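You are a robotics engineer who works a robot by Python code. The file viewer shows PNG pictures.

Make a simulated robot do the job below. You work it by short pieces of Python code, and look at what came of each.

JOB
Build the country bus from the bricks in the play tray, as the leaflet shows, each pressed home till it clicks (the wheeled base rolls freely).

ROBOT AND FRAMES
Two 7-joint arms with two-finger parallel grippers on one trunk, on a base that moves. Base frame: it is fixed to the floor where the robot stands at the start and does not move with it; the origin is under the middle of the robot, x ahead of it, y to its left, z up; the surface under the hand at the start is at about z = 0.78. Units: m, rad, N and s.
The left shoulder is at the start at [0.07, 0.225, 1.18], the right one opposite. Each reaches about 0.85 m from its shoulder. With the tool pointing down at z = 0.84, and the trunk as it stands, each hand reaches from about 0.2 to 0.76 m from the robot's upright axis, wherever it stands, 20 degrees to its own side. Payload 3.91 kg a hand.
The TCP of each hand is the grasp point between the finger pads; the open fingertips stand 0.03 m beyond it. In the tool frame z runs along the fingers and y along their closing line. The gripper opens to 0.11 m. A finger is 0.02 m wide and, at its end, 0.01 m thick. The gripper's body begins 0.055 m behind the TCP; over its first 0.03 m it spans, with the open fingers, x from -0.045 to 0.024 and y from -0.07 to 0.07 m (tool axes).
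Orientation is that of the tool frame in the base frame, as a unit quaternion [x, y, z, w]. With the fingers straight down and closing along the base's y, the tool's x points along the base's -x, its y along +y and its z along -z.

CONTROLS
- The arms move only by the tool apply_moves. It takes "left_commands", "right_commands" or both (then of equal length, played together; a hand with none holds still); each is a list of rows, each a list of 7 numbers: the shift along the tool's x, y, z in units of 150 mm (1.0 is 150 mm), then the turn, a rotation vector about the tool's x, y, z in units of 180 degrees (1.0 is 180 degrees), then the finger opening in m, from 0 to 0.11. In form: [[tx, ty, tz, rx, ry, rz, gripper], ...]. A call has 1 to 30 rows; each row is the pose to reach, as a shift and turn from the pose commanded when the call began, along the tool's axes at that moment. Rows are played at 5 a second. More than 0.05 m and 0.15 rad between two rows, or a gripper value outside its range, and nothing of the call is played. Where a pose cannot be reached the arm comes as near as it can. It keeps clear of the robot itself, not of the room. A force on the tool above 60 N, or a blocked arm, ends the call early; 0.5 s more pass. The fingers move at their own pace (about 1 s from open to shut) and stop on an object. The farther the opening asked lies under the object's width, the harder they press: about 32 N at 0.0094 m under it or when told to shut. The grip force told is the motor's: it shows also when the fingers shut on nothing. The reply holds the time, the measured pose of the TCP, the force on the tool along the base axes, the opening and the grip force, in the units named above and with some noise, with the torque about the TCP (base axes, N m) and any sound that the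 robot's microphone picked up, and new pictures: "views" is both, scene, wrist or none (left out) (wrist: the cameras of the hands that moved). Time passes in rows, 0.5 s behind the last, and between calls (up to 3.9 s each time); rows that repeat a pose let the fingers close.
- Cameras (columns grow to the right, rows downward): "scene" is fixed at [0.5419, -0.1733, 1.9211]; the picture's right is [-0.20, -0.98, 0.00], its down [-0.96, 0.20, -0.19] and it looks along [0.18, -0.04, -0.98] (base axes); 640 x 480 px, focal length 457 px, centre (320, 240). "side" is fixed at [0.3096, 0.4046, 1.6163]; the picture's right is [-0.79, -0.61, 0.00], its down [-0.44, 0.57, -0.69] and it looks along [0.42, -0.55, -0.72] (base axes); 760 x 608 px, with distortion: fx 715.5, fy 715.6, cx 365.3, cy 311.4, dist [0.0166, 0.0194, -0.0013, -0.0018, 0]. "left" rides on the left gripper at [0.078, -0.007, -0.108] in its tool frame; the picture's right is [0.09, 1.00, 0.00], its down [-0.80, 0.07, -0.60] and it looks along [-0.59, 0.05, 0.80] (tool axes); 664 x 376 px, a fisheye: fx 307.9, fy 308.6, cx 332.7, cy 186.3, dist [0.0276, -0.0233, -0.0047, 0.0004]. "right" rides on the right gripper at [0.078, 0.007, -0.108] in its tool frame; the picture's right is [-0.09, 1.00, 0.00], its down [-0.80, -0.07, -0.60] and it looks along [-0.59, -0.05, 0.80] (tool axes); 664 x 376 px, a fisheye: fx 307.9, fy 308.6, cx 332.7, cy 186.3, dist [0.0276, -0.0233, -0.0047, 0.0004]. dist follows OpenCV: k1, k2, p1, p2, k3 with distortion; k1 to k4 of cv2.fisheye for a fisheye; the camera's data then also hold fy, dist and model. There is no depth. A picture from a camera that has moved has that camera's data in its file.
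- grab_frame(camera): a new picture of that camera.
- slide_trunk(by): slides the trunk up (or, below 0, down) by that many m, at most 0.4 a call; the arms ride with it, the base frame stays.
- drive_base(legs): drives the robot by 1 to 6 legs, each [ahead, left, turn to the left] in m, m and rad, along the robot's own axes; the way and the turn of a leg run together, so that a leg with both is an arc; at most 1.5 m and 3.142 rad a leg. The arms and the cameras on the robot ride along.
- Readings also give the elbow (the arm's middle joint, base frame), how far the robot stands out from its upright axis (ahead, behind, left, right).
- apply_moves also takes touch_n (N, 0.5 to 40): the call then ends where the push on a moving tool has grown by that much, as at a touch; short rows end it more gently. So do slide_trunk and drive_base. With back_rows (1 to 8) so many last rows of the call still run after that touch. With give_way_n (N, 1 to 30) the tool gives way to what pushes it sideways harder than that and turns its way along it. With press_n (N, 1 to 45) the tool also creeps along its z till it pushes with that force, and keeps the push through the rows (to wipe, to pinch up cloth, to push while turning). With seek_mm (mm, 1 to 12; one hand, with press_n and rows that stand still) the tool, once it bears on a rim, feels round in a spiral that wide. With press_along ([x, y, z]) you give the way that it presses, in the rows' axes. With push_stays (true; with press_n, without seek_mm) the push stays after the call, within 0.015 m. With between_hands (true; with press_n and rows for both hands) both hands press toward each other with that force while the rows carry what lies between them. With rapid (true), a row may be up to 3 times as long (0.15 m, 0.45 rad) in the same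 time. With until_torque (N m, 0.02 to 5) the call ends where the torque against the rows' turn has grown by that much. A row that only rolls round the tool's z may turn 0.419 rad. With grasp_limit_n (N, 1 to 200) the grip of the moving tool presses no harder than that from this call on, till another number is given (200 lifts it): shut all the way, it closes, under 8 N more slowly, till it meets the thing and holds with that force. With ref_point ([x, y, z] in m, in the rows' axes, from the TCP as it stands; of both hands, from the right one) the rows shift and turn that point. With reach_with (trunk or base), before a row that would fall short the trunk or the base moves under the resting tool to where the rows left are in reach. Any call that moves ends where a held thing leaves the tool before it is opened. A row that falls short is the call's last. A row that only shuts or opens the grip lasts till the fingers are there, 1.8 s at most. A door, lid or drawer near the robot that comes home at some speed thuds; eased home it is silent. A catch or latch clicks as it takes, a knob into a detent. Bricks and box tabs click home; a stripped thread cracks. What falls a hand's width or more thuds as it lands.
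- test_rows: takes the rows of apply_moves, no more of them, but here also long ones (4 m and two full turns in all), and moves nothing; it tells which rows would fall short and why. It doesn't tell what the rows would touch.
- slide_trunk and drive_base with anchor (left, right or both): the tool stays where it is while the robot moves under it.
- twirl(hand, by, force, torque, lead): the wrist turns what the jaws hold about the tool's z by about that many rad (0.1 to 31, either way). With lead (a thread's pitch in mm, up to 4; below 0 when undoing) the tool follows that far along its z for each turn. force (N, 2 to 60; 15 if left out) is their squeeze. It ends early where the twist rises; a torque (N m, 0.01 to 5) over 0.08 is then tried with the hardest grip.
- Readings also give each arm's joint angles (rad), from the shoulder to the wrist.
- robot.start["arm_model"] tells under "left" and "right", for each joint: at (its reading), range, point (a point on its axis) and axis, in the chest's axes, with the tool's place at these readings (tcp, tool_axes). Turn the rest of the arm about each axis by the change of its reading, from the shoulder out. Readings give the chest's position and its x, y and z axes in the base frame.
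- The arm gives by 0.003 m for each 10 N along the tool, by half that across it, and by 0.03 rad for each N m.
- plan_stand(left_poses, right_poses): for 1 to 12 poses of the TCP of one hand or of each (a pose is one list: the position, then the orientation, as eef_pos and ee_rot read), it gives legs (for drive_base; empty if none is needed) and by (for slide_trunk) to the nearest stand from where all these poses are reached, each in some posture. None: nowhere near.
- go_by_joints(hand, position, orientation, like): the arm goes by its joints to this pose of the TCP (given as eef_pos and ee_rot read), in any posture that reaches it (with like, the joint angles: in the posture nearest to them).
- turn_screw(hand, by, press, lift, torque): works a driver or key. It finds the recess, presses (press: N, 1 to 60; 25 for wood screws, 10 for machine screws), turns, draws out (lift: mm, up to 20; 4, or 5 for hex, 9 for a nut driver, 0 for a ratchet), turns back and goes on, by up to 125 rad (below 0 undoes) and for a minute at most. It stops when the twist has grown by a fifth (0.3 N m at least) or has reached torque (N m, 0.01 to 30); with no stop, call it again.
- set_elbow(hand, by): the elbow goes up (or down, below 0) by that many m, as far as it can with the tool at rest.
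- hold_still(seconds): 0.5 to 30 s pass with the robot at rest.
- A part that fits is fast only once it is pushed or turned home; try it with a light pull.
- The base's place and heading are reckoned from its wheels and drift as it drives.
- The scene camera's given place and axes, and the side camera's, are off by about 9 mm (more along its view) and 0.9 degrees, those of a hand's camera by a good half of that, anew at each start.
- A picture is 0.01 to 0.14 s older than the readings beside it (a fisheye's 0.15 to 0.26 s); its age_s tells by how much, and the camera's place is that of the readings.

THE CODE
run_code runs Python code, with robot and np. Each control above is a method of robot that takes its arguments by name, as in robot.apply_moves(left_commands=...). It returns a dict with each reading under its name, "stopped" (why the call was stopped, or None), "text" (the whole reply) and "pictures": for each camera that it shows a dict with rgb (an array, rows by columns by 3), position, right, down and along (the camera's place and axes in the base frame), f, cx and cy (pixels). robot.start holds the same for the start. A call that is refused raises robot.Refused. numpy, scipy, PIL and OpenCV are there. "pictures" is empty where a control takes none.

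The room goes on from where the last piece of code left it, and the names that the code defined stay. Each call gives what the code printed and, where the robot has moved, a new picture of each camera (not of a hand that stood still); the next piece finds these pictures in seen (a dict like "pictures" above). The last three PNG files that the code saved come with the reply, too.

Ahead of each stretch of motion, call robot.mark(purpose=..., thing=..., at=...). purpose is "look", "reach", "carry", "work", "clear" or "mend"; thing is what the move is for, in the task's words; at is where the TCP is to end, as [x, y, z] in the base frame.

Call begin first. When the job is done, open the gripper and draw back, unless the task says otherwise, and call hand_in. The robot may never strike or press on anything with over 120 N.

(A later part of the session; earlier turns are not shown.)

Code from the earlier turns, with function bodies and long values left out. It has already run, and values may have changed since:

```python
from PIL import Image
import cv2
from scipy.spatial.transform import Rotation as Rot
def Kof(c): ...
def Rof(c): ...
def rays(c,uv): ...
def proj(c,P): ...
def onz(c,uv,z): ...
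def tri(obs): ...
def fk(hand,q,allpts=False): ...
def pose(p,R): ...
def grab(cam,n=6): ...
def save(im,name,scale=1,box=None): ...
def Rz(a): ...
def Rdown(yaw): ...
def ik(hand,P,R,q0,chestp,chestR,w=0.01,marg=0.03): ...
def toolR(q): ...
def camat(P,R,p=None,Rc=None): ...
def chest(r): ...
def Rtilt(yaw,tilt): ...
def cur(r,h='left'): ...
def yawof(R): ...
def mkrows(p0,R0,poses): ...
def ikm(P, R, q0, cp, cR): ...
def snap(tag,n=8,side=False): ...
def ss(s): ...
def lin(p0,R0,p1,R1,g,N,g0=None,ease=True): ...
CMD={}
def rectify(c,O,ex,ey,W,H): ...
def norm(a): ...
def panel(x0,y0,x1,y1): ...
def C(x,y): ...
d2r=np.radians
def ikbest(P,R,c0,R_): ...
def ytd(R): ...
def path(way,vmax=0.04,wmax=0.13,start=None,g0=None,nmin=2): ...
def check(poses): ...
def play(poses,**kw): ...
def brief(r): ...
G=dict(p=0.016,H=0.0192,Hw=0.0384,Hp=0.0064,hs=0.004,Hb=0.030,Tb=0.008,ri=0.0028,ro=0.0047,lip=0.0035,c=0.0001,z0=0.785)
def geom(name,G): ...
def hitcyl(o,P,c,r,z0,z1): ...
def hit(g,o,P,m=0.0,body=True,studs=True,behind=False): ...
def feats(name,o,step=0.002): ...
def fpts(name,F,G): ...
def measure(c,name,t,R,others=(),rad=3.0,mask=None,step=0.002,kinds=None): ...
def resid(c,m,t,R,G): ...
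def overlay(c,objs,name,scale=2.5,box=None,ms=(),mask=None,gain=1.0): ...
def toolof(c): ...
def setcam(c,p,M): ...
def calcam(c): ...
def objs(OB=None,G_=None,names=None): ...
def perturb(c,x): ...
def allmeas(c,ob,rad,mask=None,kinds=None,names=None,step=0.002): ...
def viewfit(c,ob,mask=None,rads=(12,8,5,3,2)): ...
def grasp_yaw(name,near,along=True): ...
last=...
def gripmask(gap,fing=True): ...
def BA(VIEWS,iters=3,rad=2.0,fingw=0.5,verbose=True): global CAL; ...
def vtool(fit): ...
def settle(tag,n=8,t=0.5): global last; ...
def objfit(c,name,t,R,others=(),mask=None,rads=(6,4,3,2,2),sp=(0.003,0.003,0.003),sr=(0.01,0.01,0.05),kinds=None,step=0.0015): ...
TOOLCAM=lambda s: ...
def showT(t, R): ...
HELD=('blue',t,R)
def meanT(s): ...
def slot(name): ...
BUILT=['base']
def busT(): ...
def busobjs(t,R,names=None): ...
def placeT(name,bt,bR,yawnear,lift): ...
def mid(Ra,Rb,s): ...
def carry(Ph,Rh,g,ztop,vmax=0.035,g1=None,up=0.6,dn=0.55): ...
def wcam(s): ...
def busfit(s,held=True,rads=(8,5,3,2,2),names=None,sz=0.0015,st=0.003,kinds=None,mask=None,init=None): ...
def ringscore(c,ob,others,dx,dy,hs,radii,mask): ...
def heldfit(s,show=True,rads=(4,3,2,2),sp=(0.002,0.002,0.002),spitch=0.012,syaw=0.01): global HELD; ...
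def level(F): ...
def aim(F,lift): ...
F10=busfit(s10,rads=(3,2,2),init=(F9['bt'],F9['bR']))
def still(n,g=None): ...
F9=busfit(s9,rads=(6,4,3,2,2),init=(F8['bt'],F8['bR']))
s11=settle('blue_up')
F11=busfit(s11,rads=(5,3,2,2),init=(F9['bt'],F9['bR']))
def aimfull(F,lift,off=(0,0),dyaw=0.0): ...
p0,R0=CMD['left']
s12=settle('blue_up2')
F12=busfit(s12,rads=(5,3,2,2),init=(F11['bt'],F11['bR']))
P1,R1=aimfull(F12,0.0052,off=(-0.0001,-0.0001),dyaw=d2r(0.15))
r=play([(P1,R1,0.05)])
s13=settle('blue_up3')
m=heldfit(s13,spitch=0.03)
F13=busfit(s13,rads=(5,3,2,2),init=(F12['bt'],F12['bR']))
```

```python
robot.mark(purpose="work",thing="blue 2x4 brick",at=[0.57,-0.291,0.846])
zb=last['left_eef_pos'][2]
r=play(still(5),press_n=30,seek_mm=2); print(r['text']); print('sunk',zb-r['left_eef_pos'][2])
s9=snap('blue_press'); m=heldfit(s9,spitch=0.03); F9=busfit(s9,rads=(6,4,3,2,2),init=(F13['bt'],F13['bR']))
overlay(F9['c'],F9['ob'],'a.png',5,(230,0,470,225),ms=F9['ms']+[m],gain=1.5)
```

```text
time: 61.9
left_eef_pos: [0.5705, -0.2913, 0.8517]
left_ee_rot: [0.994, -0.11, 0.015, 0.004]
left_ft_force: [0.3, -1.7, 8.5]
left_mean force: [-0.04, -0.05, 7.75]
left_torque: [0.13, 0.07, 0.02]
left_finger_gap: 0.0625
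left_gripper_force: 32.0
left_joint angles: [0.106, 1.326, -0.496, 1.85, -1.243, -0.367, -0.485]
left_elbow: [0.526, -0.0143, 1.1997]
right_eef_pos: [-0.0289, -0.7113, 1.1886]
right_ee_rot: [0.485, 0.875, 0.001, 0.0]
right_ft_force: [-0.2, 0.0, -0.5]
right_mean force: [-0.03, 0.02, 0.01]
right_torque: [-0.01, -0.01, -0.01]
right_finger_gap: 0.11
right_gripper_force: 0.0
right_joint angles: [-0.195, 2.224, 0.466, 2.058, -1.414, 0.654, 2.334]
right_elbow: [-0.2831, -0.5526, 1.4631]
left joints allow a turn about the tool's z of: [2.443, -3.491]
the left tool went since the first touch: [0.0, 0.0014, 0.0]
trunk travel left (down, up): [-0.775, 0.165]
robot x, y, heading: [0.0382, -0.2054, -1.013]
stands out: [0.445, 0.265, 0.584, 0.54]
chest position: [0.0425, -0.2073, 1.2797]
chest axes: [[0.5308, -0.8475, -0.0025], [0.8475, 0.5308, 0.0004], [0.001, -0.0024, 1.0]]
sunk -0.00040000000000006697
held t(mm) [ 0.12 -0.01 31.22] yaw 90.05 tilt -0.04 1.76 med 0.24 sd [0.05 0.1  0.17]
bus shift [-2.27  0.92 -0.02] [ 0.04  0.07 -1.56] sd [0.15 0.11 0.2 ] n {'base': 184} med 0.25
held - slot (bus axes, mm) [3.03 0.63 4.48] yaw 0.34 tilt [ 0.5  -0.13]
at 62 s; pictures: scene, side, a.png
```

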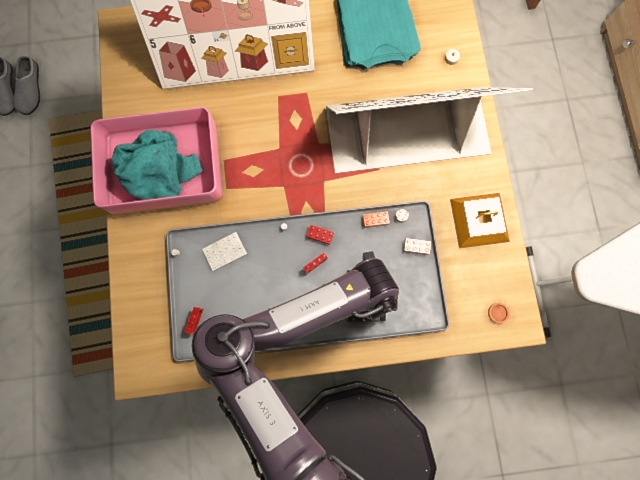

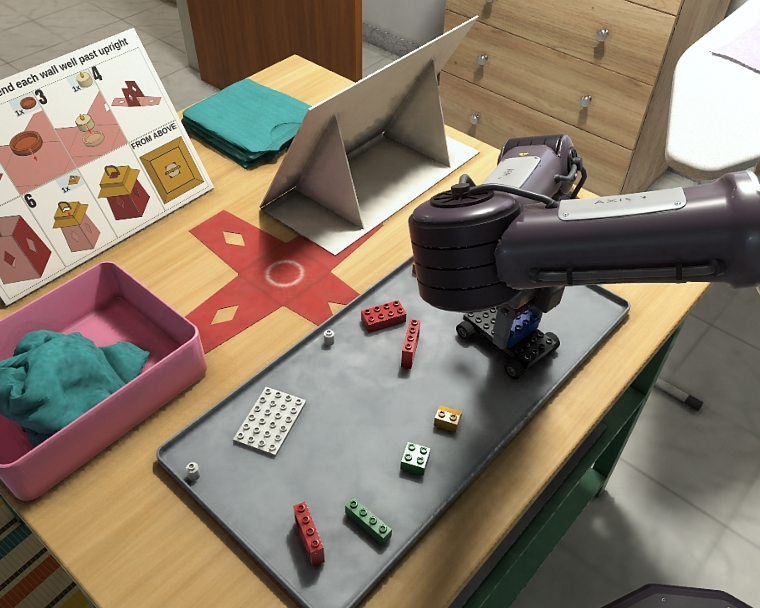

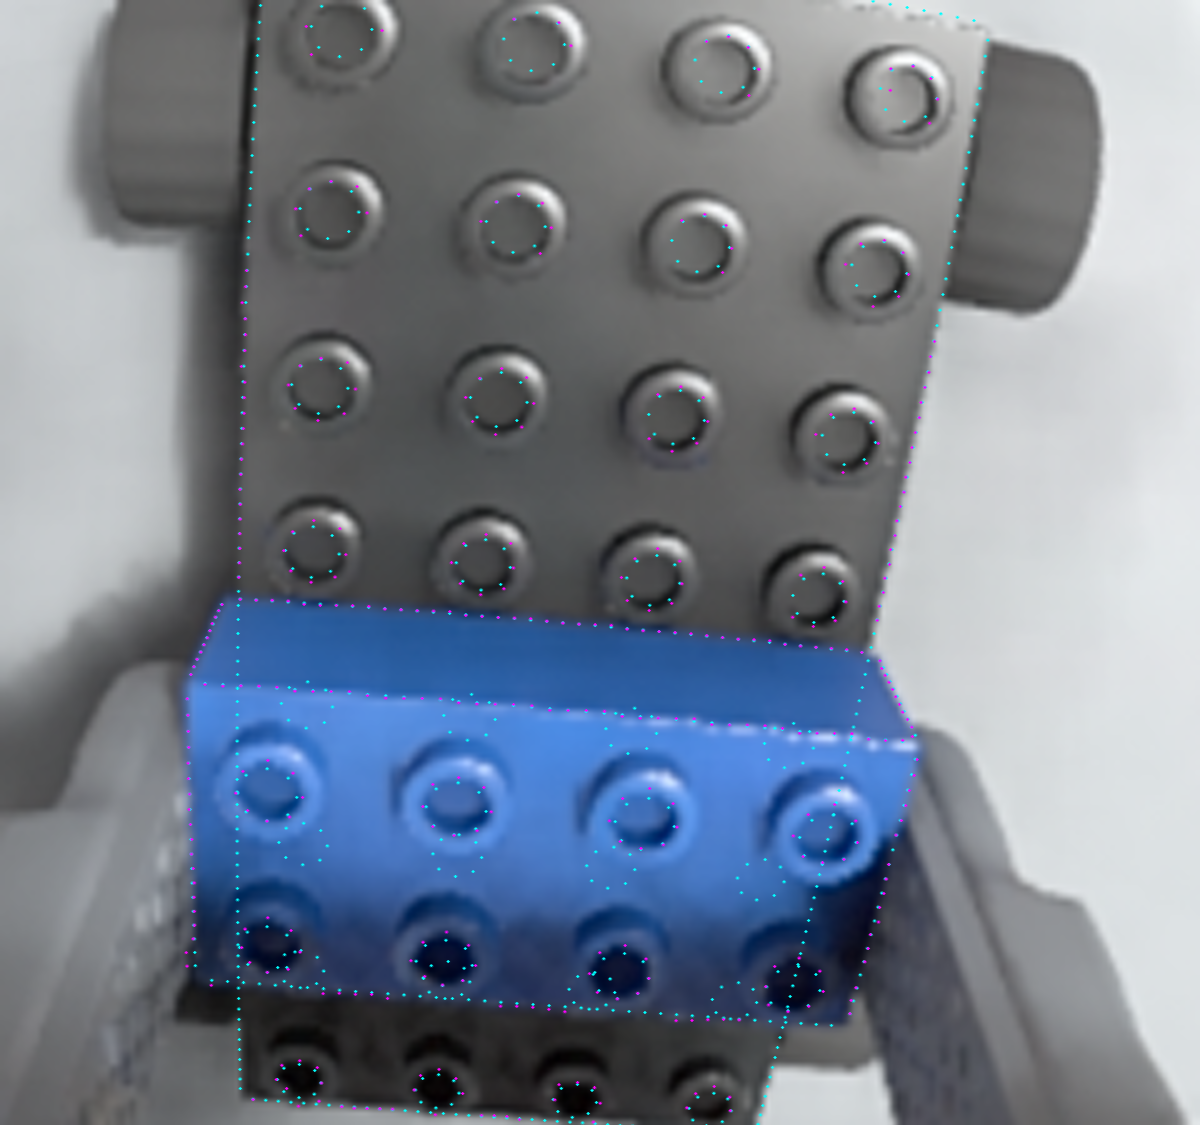

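```python
def topview(c,bt,bR,z,xr=(-0.075,0.06),yr=(-0.045,0.045),res=0.0001,gain=1.5):
    xs=np.arange(xr[1],xr[0],-res); ys=np.arange(yr[1],yr[0],-res); X,Y=np.meshgrid(xs,ys,indexing='ij')
    uv=proj(c,np.c_[X.ravel(),Y.ravel(),np.full(X.size,z)]@bR.T+bt).reshape(*X.shape,2).astype(np.float32)
    a=cv2.remap(c['rgb'].astype(np.float32),uv[...,0],uv[...,1],cv2.INTER_CUBIC)
    a=(255*(np.clip(a,0,255)/255)**(1/gain)).astype(np.uint8)
    return a,(lambda x,y:((yr[1]-y)/res,(xr[1]-x)/res))
a,f=topview(F10['c'],F10['bt'],F10['bR'],G['Hb']+0.0043,xr=(-0.012,0.05),yr=(-0.04,0.04),res=0.00005)
p=G['p']; I=lambda u:(int(u[0]*16),int(u[1]*16))
for i in range(4,8):
    for j in range(4):
        for r_ in(0.0047,): cv2.circle(a,I(f((i-3.5)*p,(j-1.5)*p)),int(r_/0.00005*16),(0,255,255),1,cv2.LINE_AA,4)
for y in(-2*p+0.0001,2*p-0.0001): cv2.line(a,I(f(0.004,y)),I(f(-0.004,y)),(255,255,0),1,cv2.LINE_AA,4)
cv2.line(a,I(f(-0.0001,-0.04)),I(f(-0.0001,0.04)),(255,255,0),1,cv2.LINE_AA,4)
Image.fromarray(a).save('a.png')
```

```text
at 62 s; pictures: a.png
```

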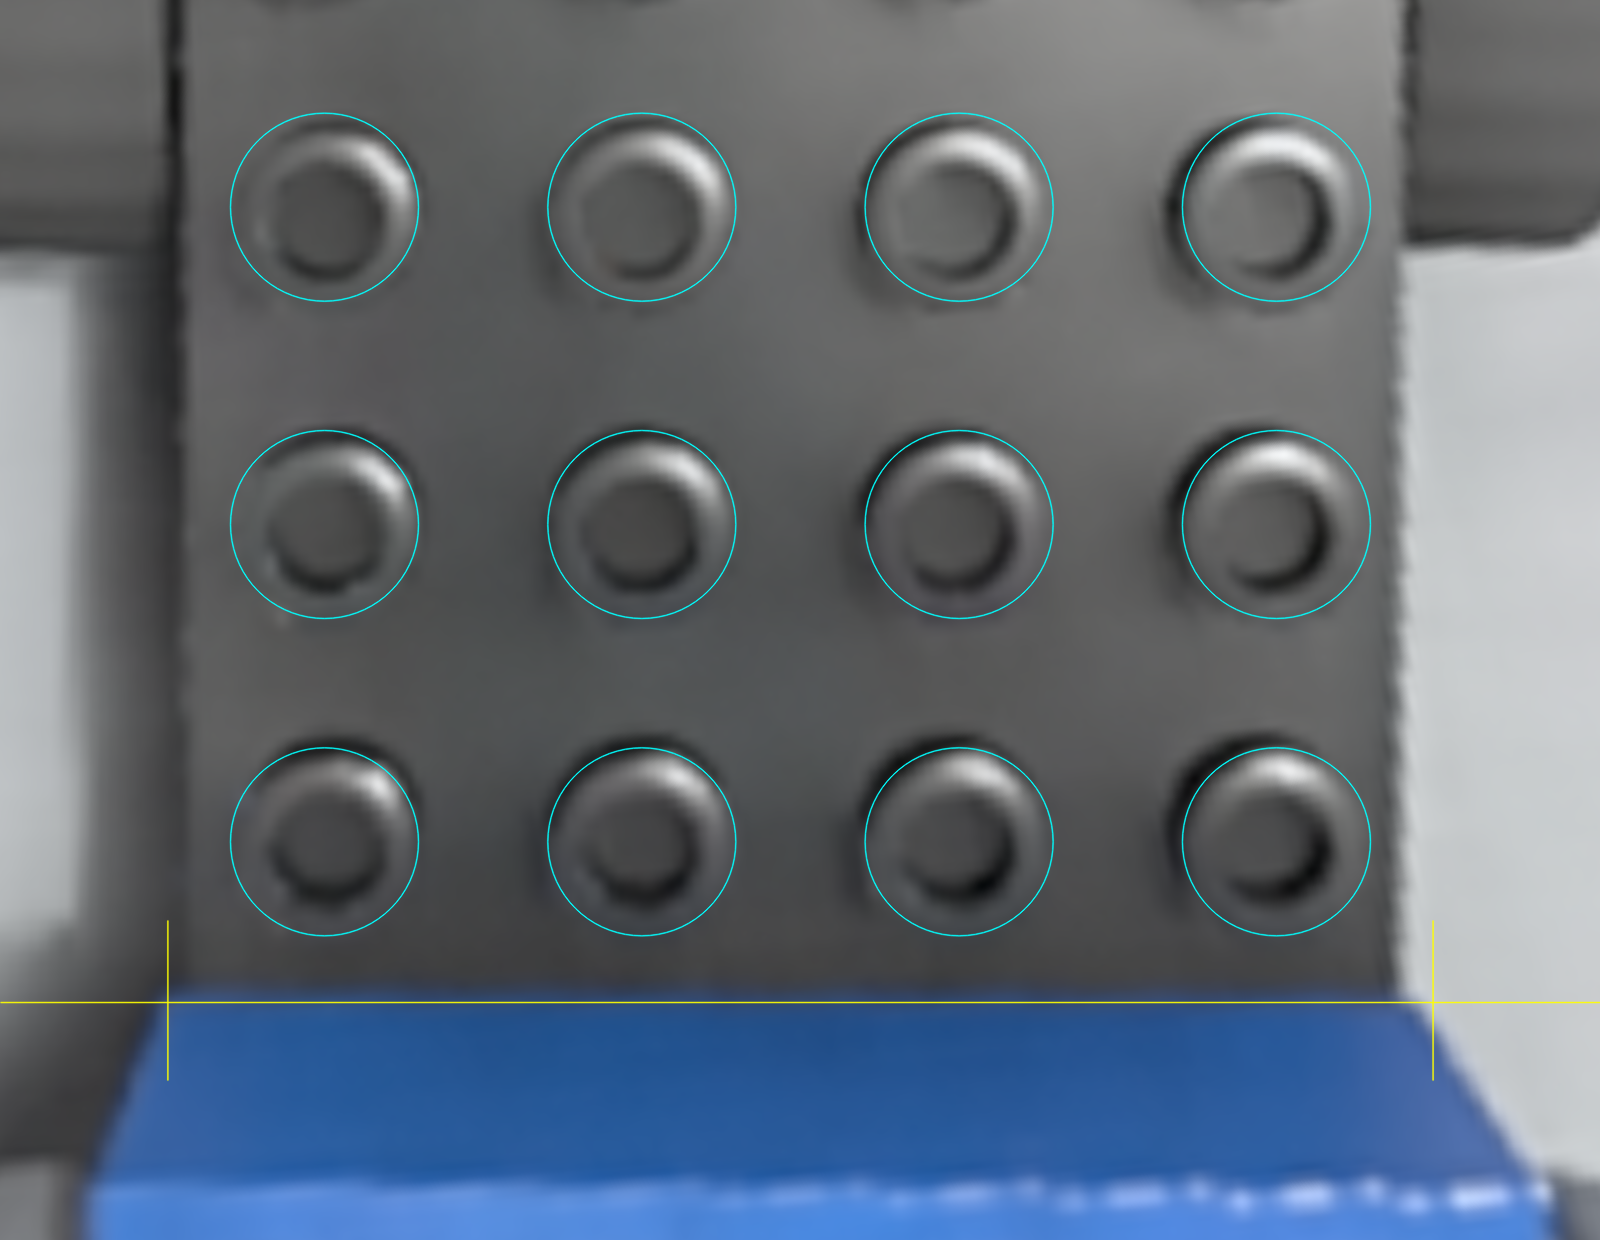

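```python
robot.mark(purpose="mend",thing="blue 2x4 brick",at=[0.567,-0.291,0.852])
s14=settle('blue_rest2'); m=heldfit(s14,spitch=0.03); F14=busfit(s14,rads=(3,2,2),init=(F9['bt'],F9['bR'])); print(last['left_mean force'])
OFF=(-0.0003,-0.0002)
P1,R1=aimfull(F14,0.0062,off=OFF)
CMD['left']=(F14['P']-[0,0,0.0028],F14['R']); p0,R0=CMD['left']
r=play([(np.r_[p0[:2],P1[2]+0.001],R0,0.05),(P1+[0,0,0.002],R1,0.05),(P1,R1,0.05)]); brief(r)
s15=settle('blue_up4'); m=heldfit(s15,spitch=0.03); F15=busfit(s15,rads=(5,3,2,2),init=(F14['bt'],F14['bR']))
```

```text
held t(mm) [ 0.13 -0.01 31.2 ] yaw 90.05 tilt -0.04 1.78 med 0.25 sd [0.05 0.09 0.17]
bus shift [ 0.55 -0.5   0.03] [0.06 0.03 1.35] sd [0.15 0.12 0.22] n {'base': 188} med 0.23
held - slot (bus axes, mm) [2.42 1.61 4.46] yaw -1.0 tilt [ 0.56 -0.14]
[-0.59, -2.87, 8.12]
t 63.1 p [ 0.5661 -0.2906  0.853 ] yaw -10.33 tilt [-0.07  1.73  0.  ] F [-1.1, -0.5, -0.4] T [0.02, 0.06, -0.03] gap 0.0625 grip 32.6 q [0.103, 1.33, -0.492, 1.866, -1.251, -0.365, -0.433] stopped None {}
held t(mm) [ 0.16 -0.02 31.15] yaw 90.03 tilt -0.05 1.74 med 0.24 sd [0.05 0.09 0.17]
bus shift [-0.98 -0.95  0.48] [ 0.02 -0.01 -0.1 ] sd [0.15 0.11 0.2 ] n {'base': 180} med 0.2
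held - slot (bus axes, mm) [-0.73  2.4   6.07] yaw 1.28 tilt [0.5  0.14]
at 64 s; pictures: scene, side
```

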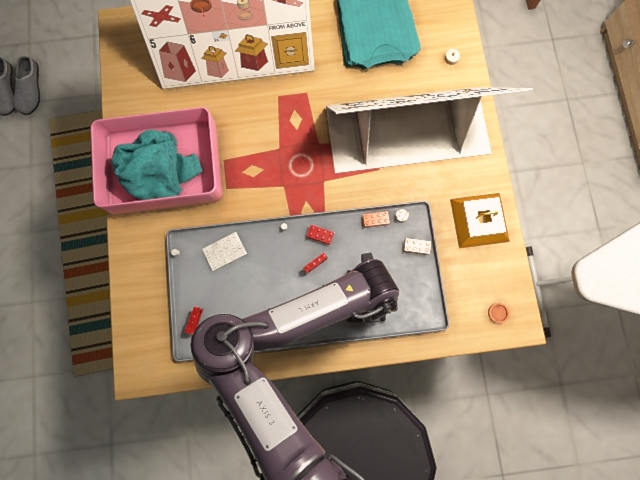

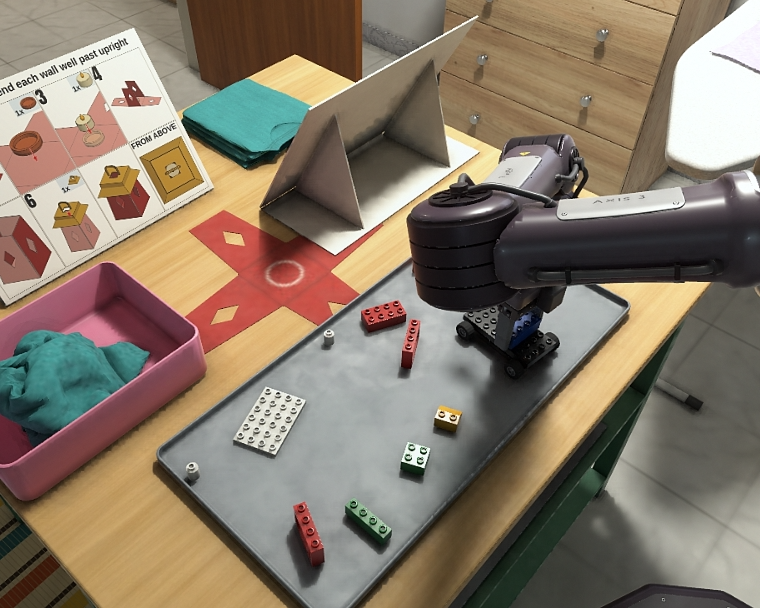

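```python
def relerr(F):
    n=HELD[0]; st,sR=slot(n); bR=F['bR']; W=F['P']+F['R']@HELD[1]; rel=bR.T@(W-F['bt'])-st
    Rb=F['R']@HELD[2]; e=(yawof(Rb)-yawof(bR@sR)+np.pi/4)%(np.pi/2)-np.pi/4
    if n in('w1','w2'): e=0.0
    up=Rb[:,2]; return rel,e,np.cross(up,[0,0,1.])
def nudge(F,lift,off=None,gain=1.0,tiltmin=d2r(0.6),yawmin=d2r(0.3)):
    """one relative step that takes out the measured error"""
    off=OFF if off is None else off
    rel,e,tl=relerr(F); bR=Rz(yawof(F['bR']))
    d=bR@np.r_[gain*(np.array(off)-rel[:2]),lift-rel[2]]
    rv=np.array([0,0,-e*0.8 if abs(e)>yawmin else 0])+(tl*0.8 if np.linalg.norm(tl)>tiltmin else 0)
    CMD['left']=(F['P'],F['R']); dR=Rot.from_rotvec(rv).as_matrix(); R=dR@F['R']
    return F['P']+F['R']@HELD[1]+d-R@HELD[1],R
P1,R1=nudge(F15,0.0054)
r=play([(P1,R1,0.05)]); brief(r)
s16=settle('blue_up5'); m=heldfit(s16,spitch=0.03); F16=busfit(s16,rads=(5,3,2,2),init=(F15['bt'],F15['bR']))
```

```text
t 64.1 p [ 0.5675 -0.2925  0.8524] yaw -11.48 tilt [-0.08  1.51  0.  ] F [0.5, -0.3, -0.4] T [-0.01, 0.03, 0.02] gap 0.0625 grip 32.1 q [0.115, 1.316, -0.496, 1.855, -1.264, -0.372, -0.454] stopped None {}
held t(mm) [ 0.15 -0.02 31.17] yaw 90.03 tilt -0.05 1.76 med 0.24 sd [0.05 0.09 0.17]
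bus shift [ 1.13  0.67 -0.85] [ 0.04 -0.01 -0.09] sd [0.15 0.11 0.21] n {'base': 180} med 0.2
held - slot (bus axes, mm) [ 0.09 -0.43  5.44] yaw 0.38 tilt [0.47 0.17]
at 65 s; pictures: scene, side
```

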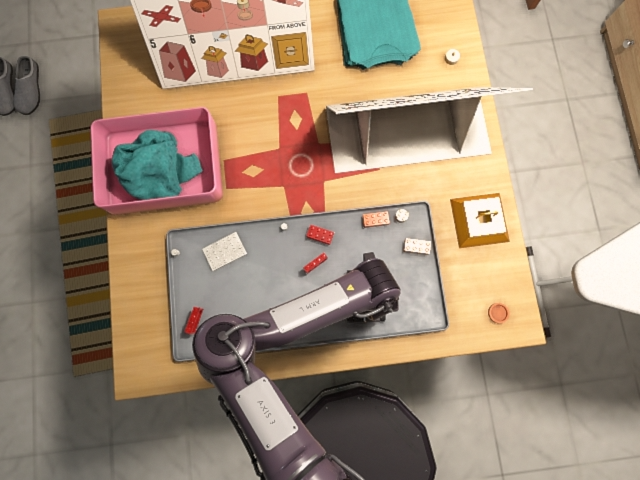

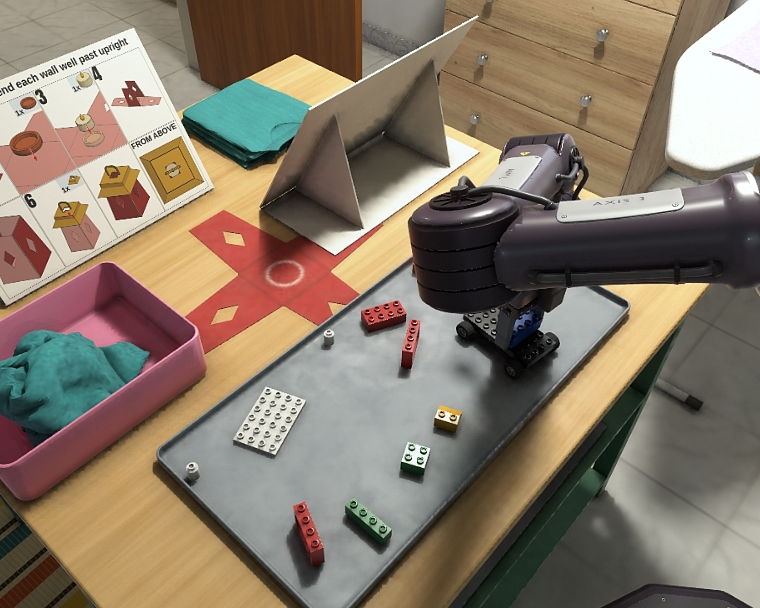

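```python
robot.mark(purpose="work",thing="blue 2x4 brick",at=[0.567,-0.292,0.847])
P1,R1=nudge(F16,0.0025,yawmin=1)
r=play([(P1+[0,0,0.0022],R1,0.05),(P1,R1,0.05)]); brief(r)
s17=settle('blue_dn'); print(last['left_mean force'],last['left_torque']); m=heldfit(s17,spitch=0.03); F17=busfit(s17,rads=(5,3,2,2),init=(F16['bt'],F16['bR']))
```

```text
t 65.4 p [ 0.5661 -0.2937  0.8515] yaw -11.59 tilt [-0.05  1.73  0.  ] F [0.5, 0.4, 5.8] T [-0.03, 0.02, 0.01] gap 0.0625 grip 31.6 q [0.119, 1.309, -0.499, 1.85, -1.264, -0.379, -0.457] stopped None {}
[-0.21, 0.05, 5.99] [0.16, -0.1, 0.01]
held t(mm) [ 0.13 -0.02 31.2 ] yaw 90.04 tilt -0.05 1.77 med 0.24 sd [0.05 0.09 0.17]
bus shift [-1.01 -1.22  0.52] [ 0.02  0.03 -0.05] sd [0.16 0.11 0.21] n {'base': 180} med 0.21
held - slot (bus axes, mm) [ 0.15 -0.96  4.41] yaw 0.37 tilt [ 0.48 -0.  ]
at 66 s; pictures: scene, side
```

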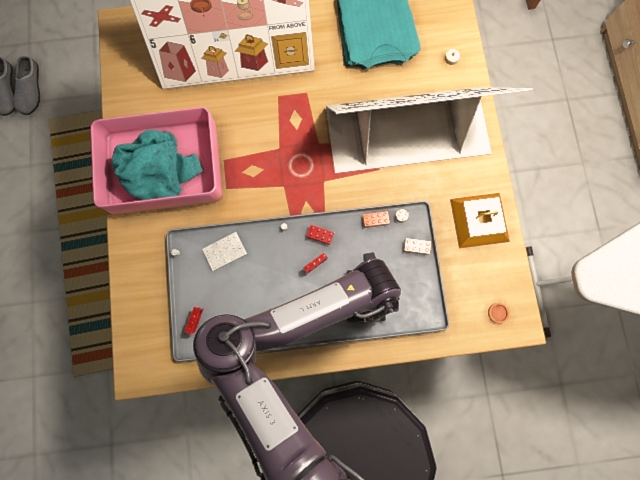

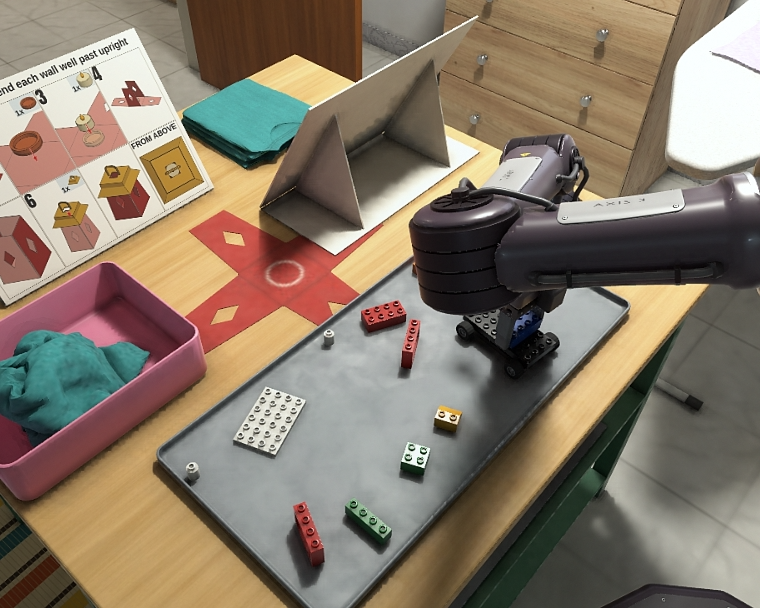

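```python
robot.mark(purpose="mend",thing="blue 2x4 brick",at=[0.566,-0.293,0.847])
p0,R0=F17['P'],F17['R']; CMD['left']=(p0,R0); bR=Rz(yawof(F17['bR'])); d=bR@[-0.0008,0.0006,0]
r=play([(p0+[0,0,0.003],R0,0.05),(p0+d+[0,0,0.003],R0,0.05),(p0+d+[0,0,0.0015],R0,0.05),(p0+d+[0,0,0.0003],R0,0.05)]); brief(r)
s18=settle('blue_dn2'); print(last['left_mean force'],last['left_torque']); m=heldfit(s18,spitch=0.03); F18=busfit(s18,rads=(5,3,2,2),init=(F17['bt'],F17['bR']))
```

```text
t 66.8 p [ 0.5665 -0.2919  0.8511] yaw -11.59 tilt [ 0.04  1.49 -0.  ] F [0.1, -0.4, 1.8] T [0.0, 0.0, -0.07] gap 0.0625 grip 31.8 q [0.11, 1.318, -0.497, 1.855, -1.253, -0.374, -0.457] stopped None {}
[-0.28, -0.13, 2.67] [-0.02, 0.03, -0.03]
held t(mm) [ 0.14 -0.02 31.17] yaw 90.05 tilt -0.05 1.77 med 0.23 sd [0.05 0.09 0.17]
bus shift [-0.52  0.84  0.25] [0.03 0.01 0.2 ] sd [0.15 0.11 0.2 ] n {'base': 183} med 0.21
held - slot (bus axes, mm) [-0.5   0.13  3.77] yaw 0.08 tilt [0.39 0.1 ]
at 67 s; pictures: scene, side
```

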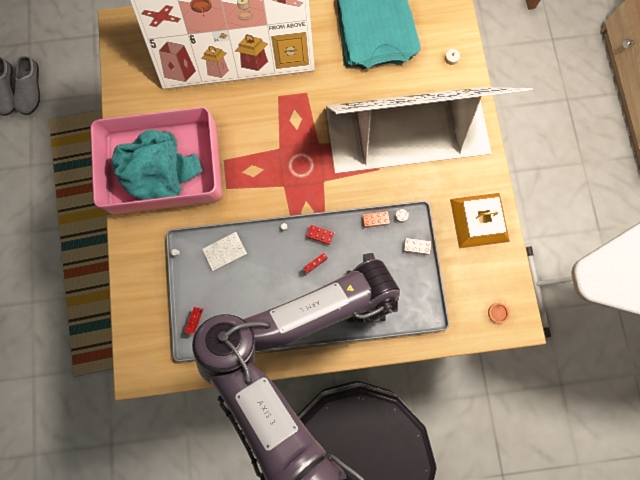

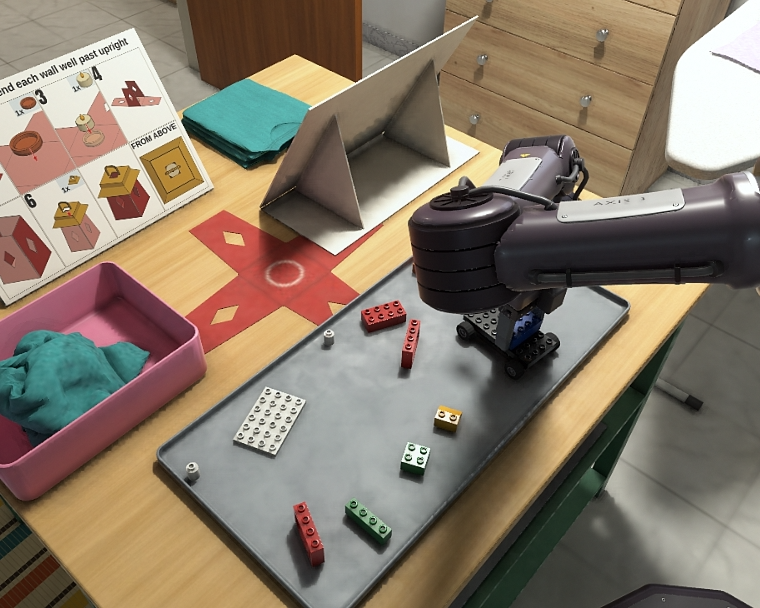

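```python
robot.mark(purpose="work",thing="blue 2x4 brick",at=[0.566,-0.292,0.847])
zb=last['left_eef_pos'][2]
r=play(still(6),press_n=27); print(r['text']); print('sunk',zb-r['left_eef_pos'][2])
s19=snap('blue_press2'); m=heldfit(s19,spitch=0.03); F19=busfit(s19,rads=(6,4,3,2,2),init=(F18['bt'],F18['bR']))
overlay(F19['c'],F19['ob'],'a.png',5,(230,0,470,225),ms=F19['ms']+[m],gain=1.5)
```

```text
time: 68.8
left_eef_pos: [0.5667, -0.2919, 0.8485]
left_ee_rot: [0.995, -0.101, 0.016, 0.002]
left_ft_force: [0.5, 3.6, 26.6]
left_mean force: [0.49, 2.96, 20.34]
left_torque: [0.07, -0.02, -0.02]
left_finger_gap: 0.0625
left_gripper_force: 31.4
left_joint angles: [0.117, 1.3, -0.504, 1.834, -1.253, -0.387, -0.473]
left_elbow: [0.5235, -0.0198, 1.1928]
right_eef_pos: [-0.0301, -0.7113, 1.1879]
right_ee_rot: [0.484, 0.875, 0.001, 0.001]
right_ft_force: [-1.0, 0.3, -0.9]
right_mean force: [-0.06, -0.19, -0.09]
right_torque: [-0.02, 0.01, 0.0]
right_finger_gap: 0.11
right_gripper_force: 0.2
right_joint angles: [-0.202, 2.225, 0.466, 2.054, -1.408, 0.653, 2.334]
right_elbow: [-0.2817, -0.5531, 1.4617]
left joints allow a turn about the tool's z of: [2.443, -3.491]
trunk travel left (down, up): [-0.775, 0.165]
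robot x, y, heading: [0.0382, -0.2053, -1.013]
stands out: [0.444, 0.265, 0.581, 0.541]
chest position: [0.0399, -0.2069, 1.2811]
chest axes: [[0.5311, -0.8473, -0.0003], [0.8473, 0.5311, 0.0015], [-0.001, -0.0011, 1.0]]
sunk 0.0024999999999999467
held t(mm) [ 0.09 -0.02 31.2 ] yaw 90.05 tilt -0.05 1.84 med 0.24 sd [0.05 0.09 0.17]
bus shift [ 1.06  0.49 -0.12] [0.02 0.02 0.04] sd [0.15 0.11 0.19] n {'base': 178} med 0.23
held - slot (bus axes, mm) [-0.53  0.04  0.64] yaw 0.08 tilt [ 0.51 -0.2 ]
at 69 s; pictures: scene, left, side, a.png
```

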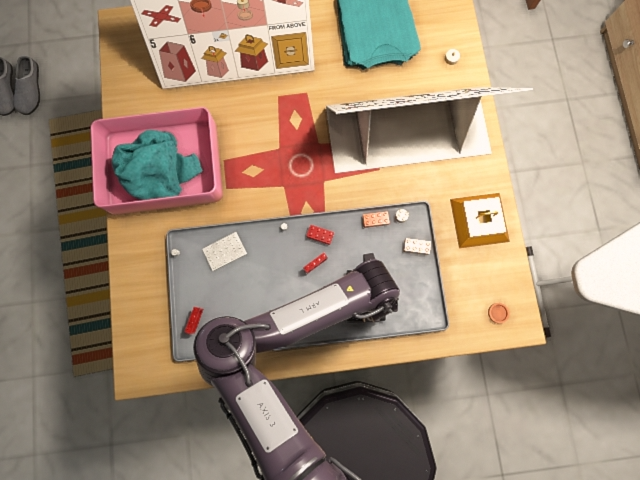

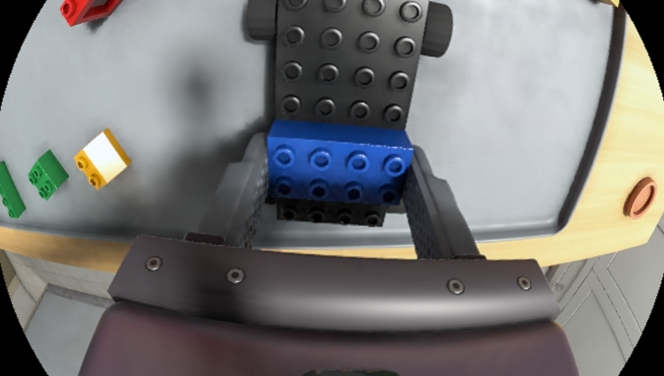

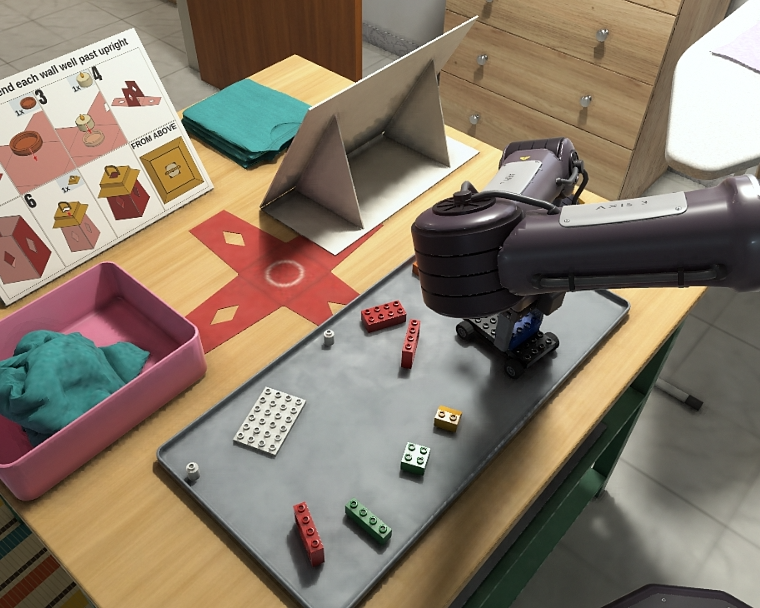

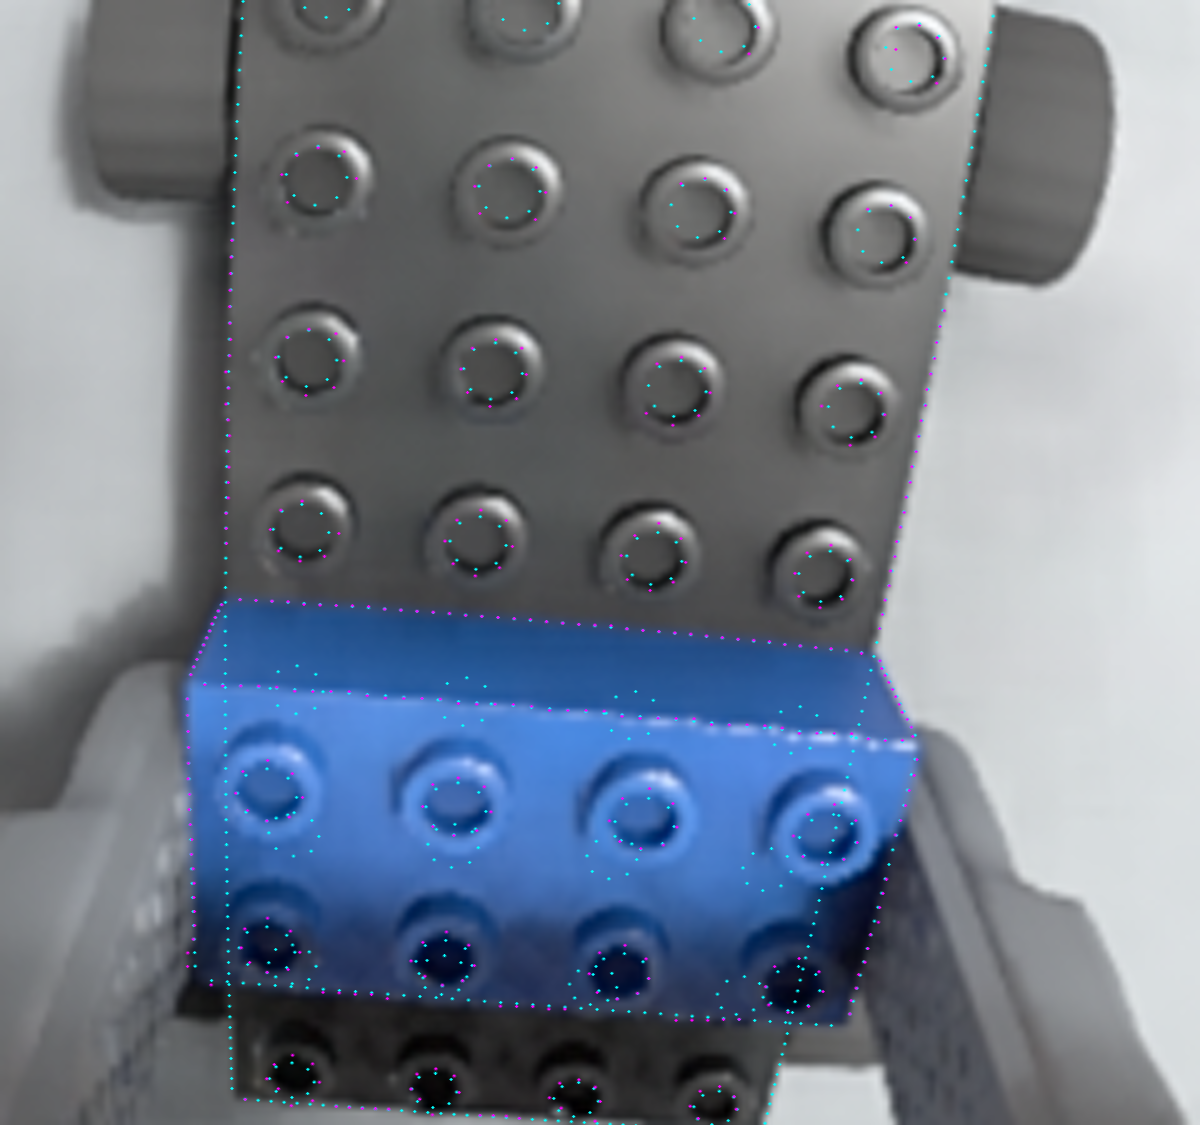

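```python
zb=last['left_eef_pos'][2]
r=play(still(4),press_n=32); print(r['text']); print('sunk',zb-r['left_eef_pos'][2])
s19=snap('blue_press2'); m=heldfit(s19,spitch=0.03); F19=busfit(s19,rads=(3,2,2),init=(F19['bt'],F19['bR']))
```

```text
time: 70.0
left_eef_pos: [0.5676, -0.2916, 0.8463]
left_ee_rot: [0.995, -0.101, 0.017, 0.002]
left_ft_force: [1.1, 5.5, 32.7]
left_mean force: [1.15, 4.87, 30.85]
left_torque: [0.12, 0.04, -0.01]
left_finger_gap: 0.0625
left_gripper_force: 31.6
left_joint angles: [0.122, 1.295, -0.504, 1.827, -1.255, -0.387, -0.48]
left_elbow: [0.5255, -0.0139, 1.1894]
right_eef_pos: [-0.0304, -0.7115, 1.1879]
right_ee_rot: [0.484, 0.875, 0.001, 0.001]
right_ft_force: [0.3, 0.1, -0.3]
right_mean force: [-0.25, 0.06, -0.19]
right_torque: [-0.03, -0.03, 0.01]
right_finger_gap: 0.11
right_gripper_force: 0.1
right_joint angles: [-0.206, 2.227, 0.466, 2.053, -1.408, 0.654, 2.334]
right_elbow: [-0.2817, -0.5531, 1.4617]
left joints allow a turn about the tool's z of: [2.443, -3.491]
trunk travel left (down, up): [-0.775, 0.165]
robot x, y, heading: [0.0382, -0.2053, -1.013]
stands out: [0.444, 0.265, 0.581, 0.541]
chest position: [0.0386, -0.206, 1.28]
chest axes: [[0.5311, -0.8473, 0.0002], [0.8473, 0.5311, 0.0018], [-0.0016, -0.0008, 1.0]]
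sunk 0.0021999999999999797
held t(mm) [ 0.1  -0.02 31.19] yaw 90.05 tilt -0.05 1.84 med 0.24 sd [0.05 0.09 0.17]
bus shift [ 0.96  0.46 -0.5 ] [ 0.01 -0.   -0.1 ] sd [0.15 0.11 0.19] n {'base': 177} med 0.24
held - slot (bus axes, mm) [-0.53  0.03  0.57] yaw 0.1 tilt [ 0.52 -0.24]
at 70 s; pictures: scene, side
```

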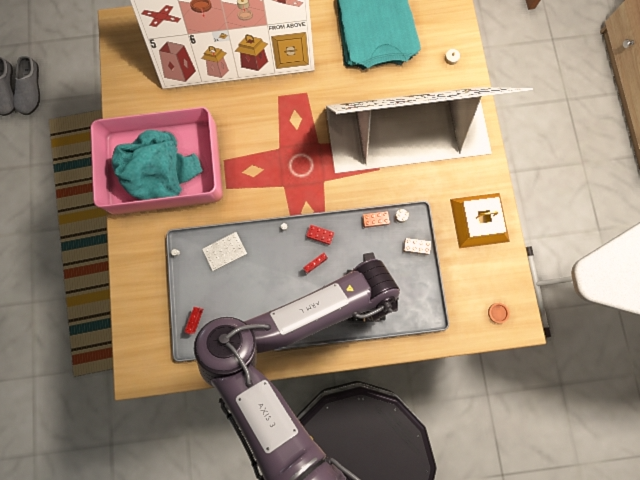

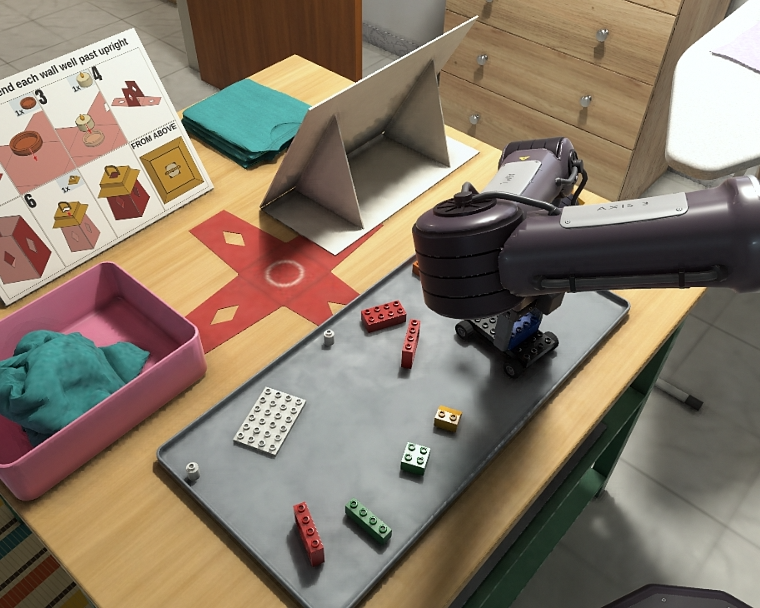

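```python
def sounds(r):
    base=set(robot.start.keys()); return [l for l in r['text'].split('\n') if not any(l.startswith(k) for k in ('time','left_','right_','left joints','right joints','trunk','robot x','stands','chest'))]
robot.mark(purpose="work",thing="blue 2x4 brick",at=[0.567,-0.292,0.869])
P,R=F19['P'],F19['R']; y=yawof(R); Rc=Rdown(y)@Rot.from_rotvec([0,d2r(1.4),0]).as_matrix()
CMD['left']=(P-[0.0008,0.0006,0.0098],Rc); p0=CMD['left'][0]
st,_=slot('blue'); W=F19['bt']+F19['bR']@st; Ptop=W+[0,0,0.0192+0.0045+0.030+0.004]; Rl=Rdown(y)
ps=[(p0+[0,0,0.006],Rc,0.05),(p0+[0,0,0.0098],Rc,0.05),(p0+[0,0,0.0098],Rc,0.071),(p0+[0,0,0.022],Rc,0.071),(Ptop+[0,0,0.001],Rl,0.071),(Ptop+[0,0,0.001],Rl,0.071),(Ptop,Rl,0.004),(Ptop,Rl,0.004)]
print(Ptop-P)
r=play(ps); brief(r); print(sounds(r))
s20=settle('blue_top'); print(sounds(last)); BUILT.append('blue'); F20=busfit(s20,held=False,rads=(5,3,2,2),init=(F19['bt'],F19['bR']))
print('tips over brick (bus axes)',(F20['bR'].T@(F20['P']+F20['R']@[0,0,0.03]-F20['bt'])-st)*1000)
overlay(F20['c'],F20['ob'],'a.png',5,(230,0,470,225),ms=F20['ms'],gain=1.5)
```

```text
[ 0.0016 -0.0003  0.026 ]
t 73.0 p [ 0.5695 -0.2911  0.8694] yaw -11.14 tilt [ 0.16  0.45 -0.  ] F [0.7, -0.6, 0.2] T [-0.04, 0.01, 0.02] gap 0.0565 grip 32.1 q [0.136, 1.344, -0.476, 1.874, -1.312, -0.323, -0.422] stopped None {}
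[]
[]
bus shift [-1.35  0.46  0.46] [-0.02 -0.26  0.38] sd [0.12 0.11 0.19] n {'base': 184, 'blue': 185} med 0.2
tips over brick (bus axes) [ 1.28   0.125 23.831]
at 74 s; pictures: scene, left, side, a.png
```

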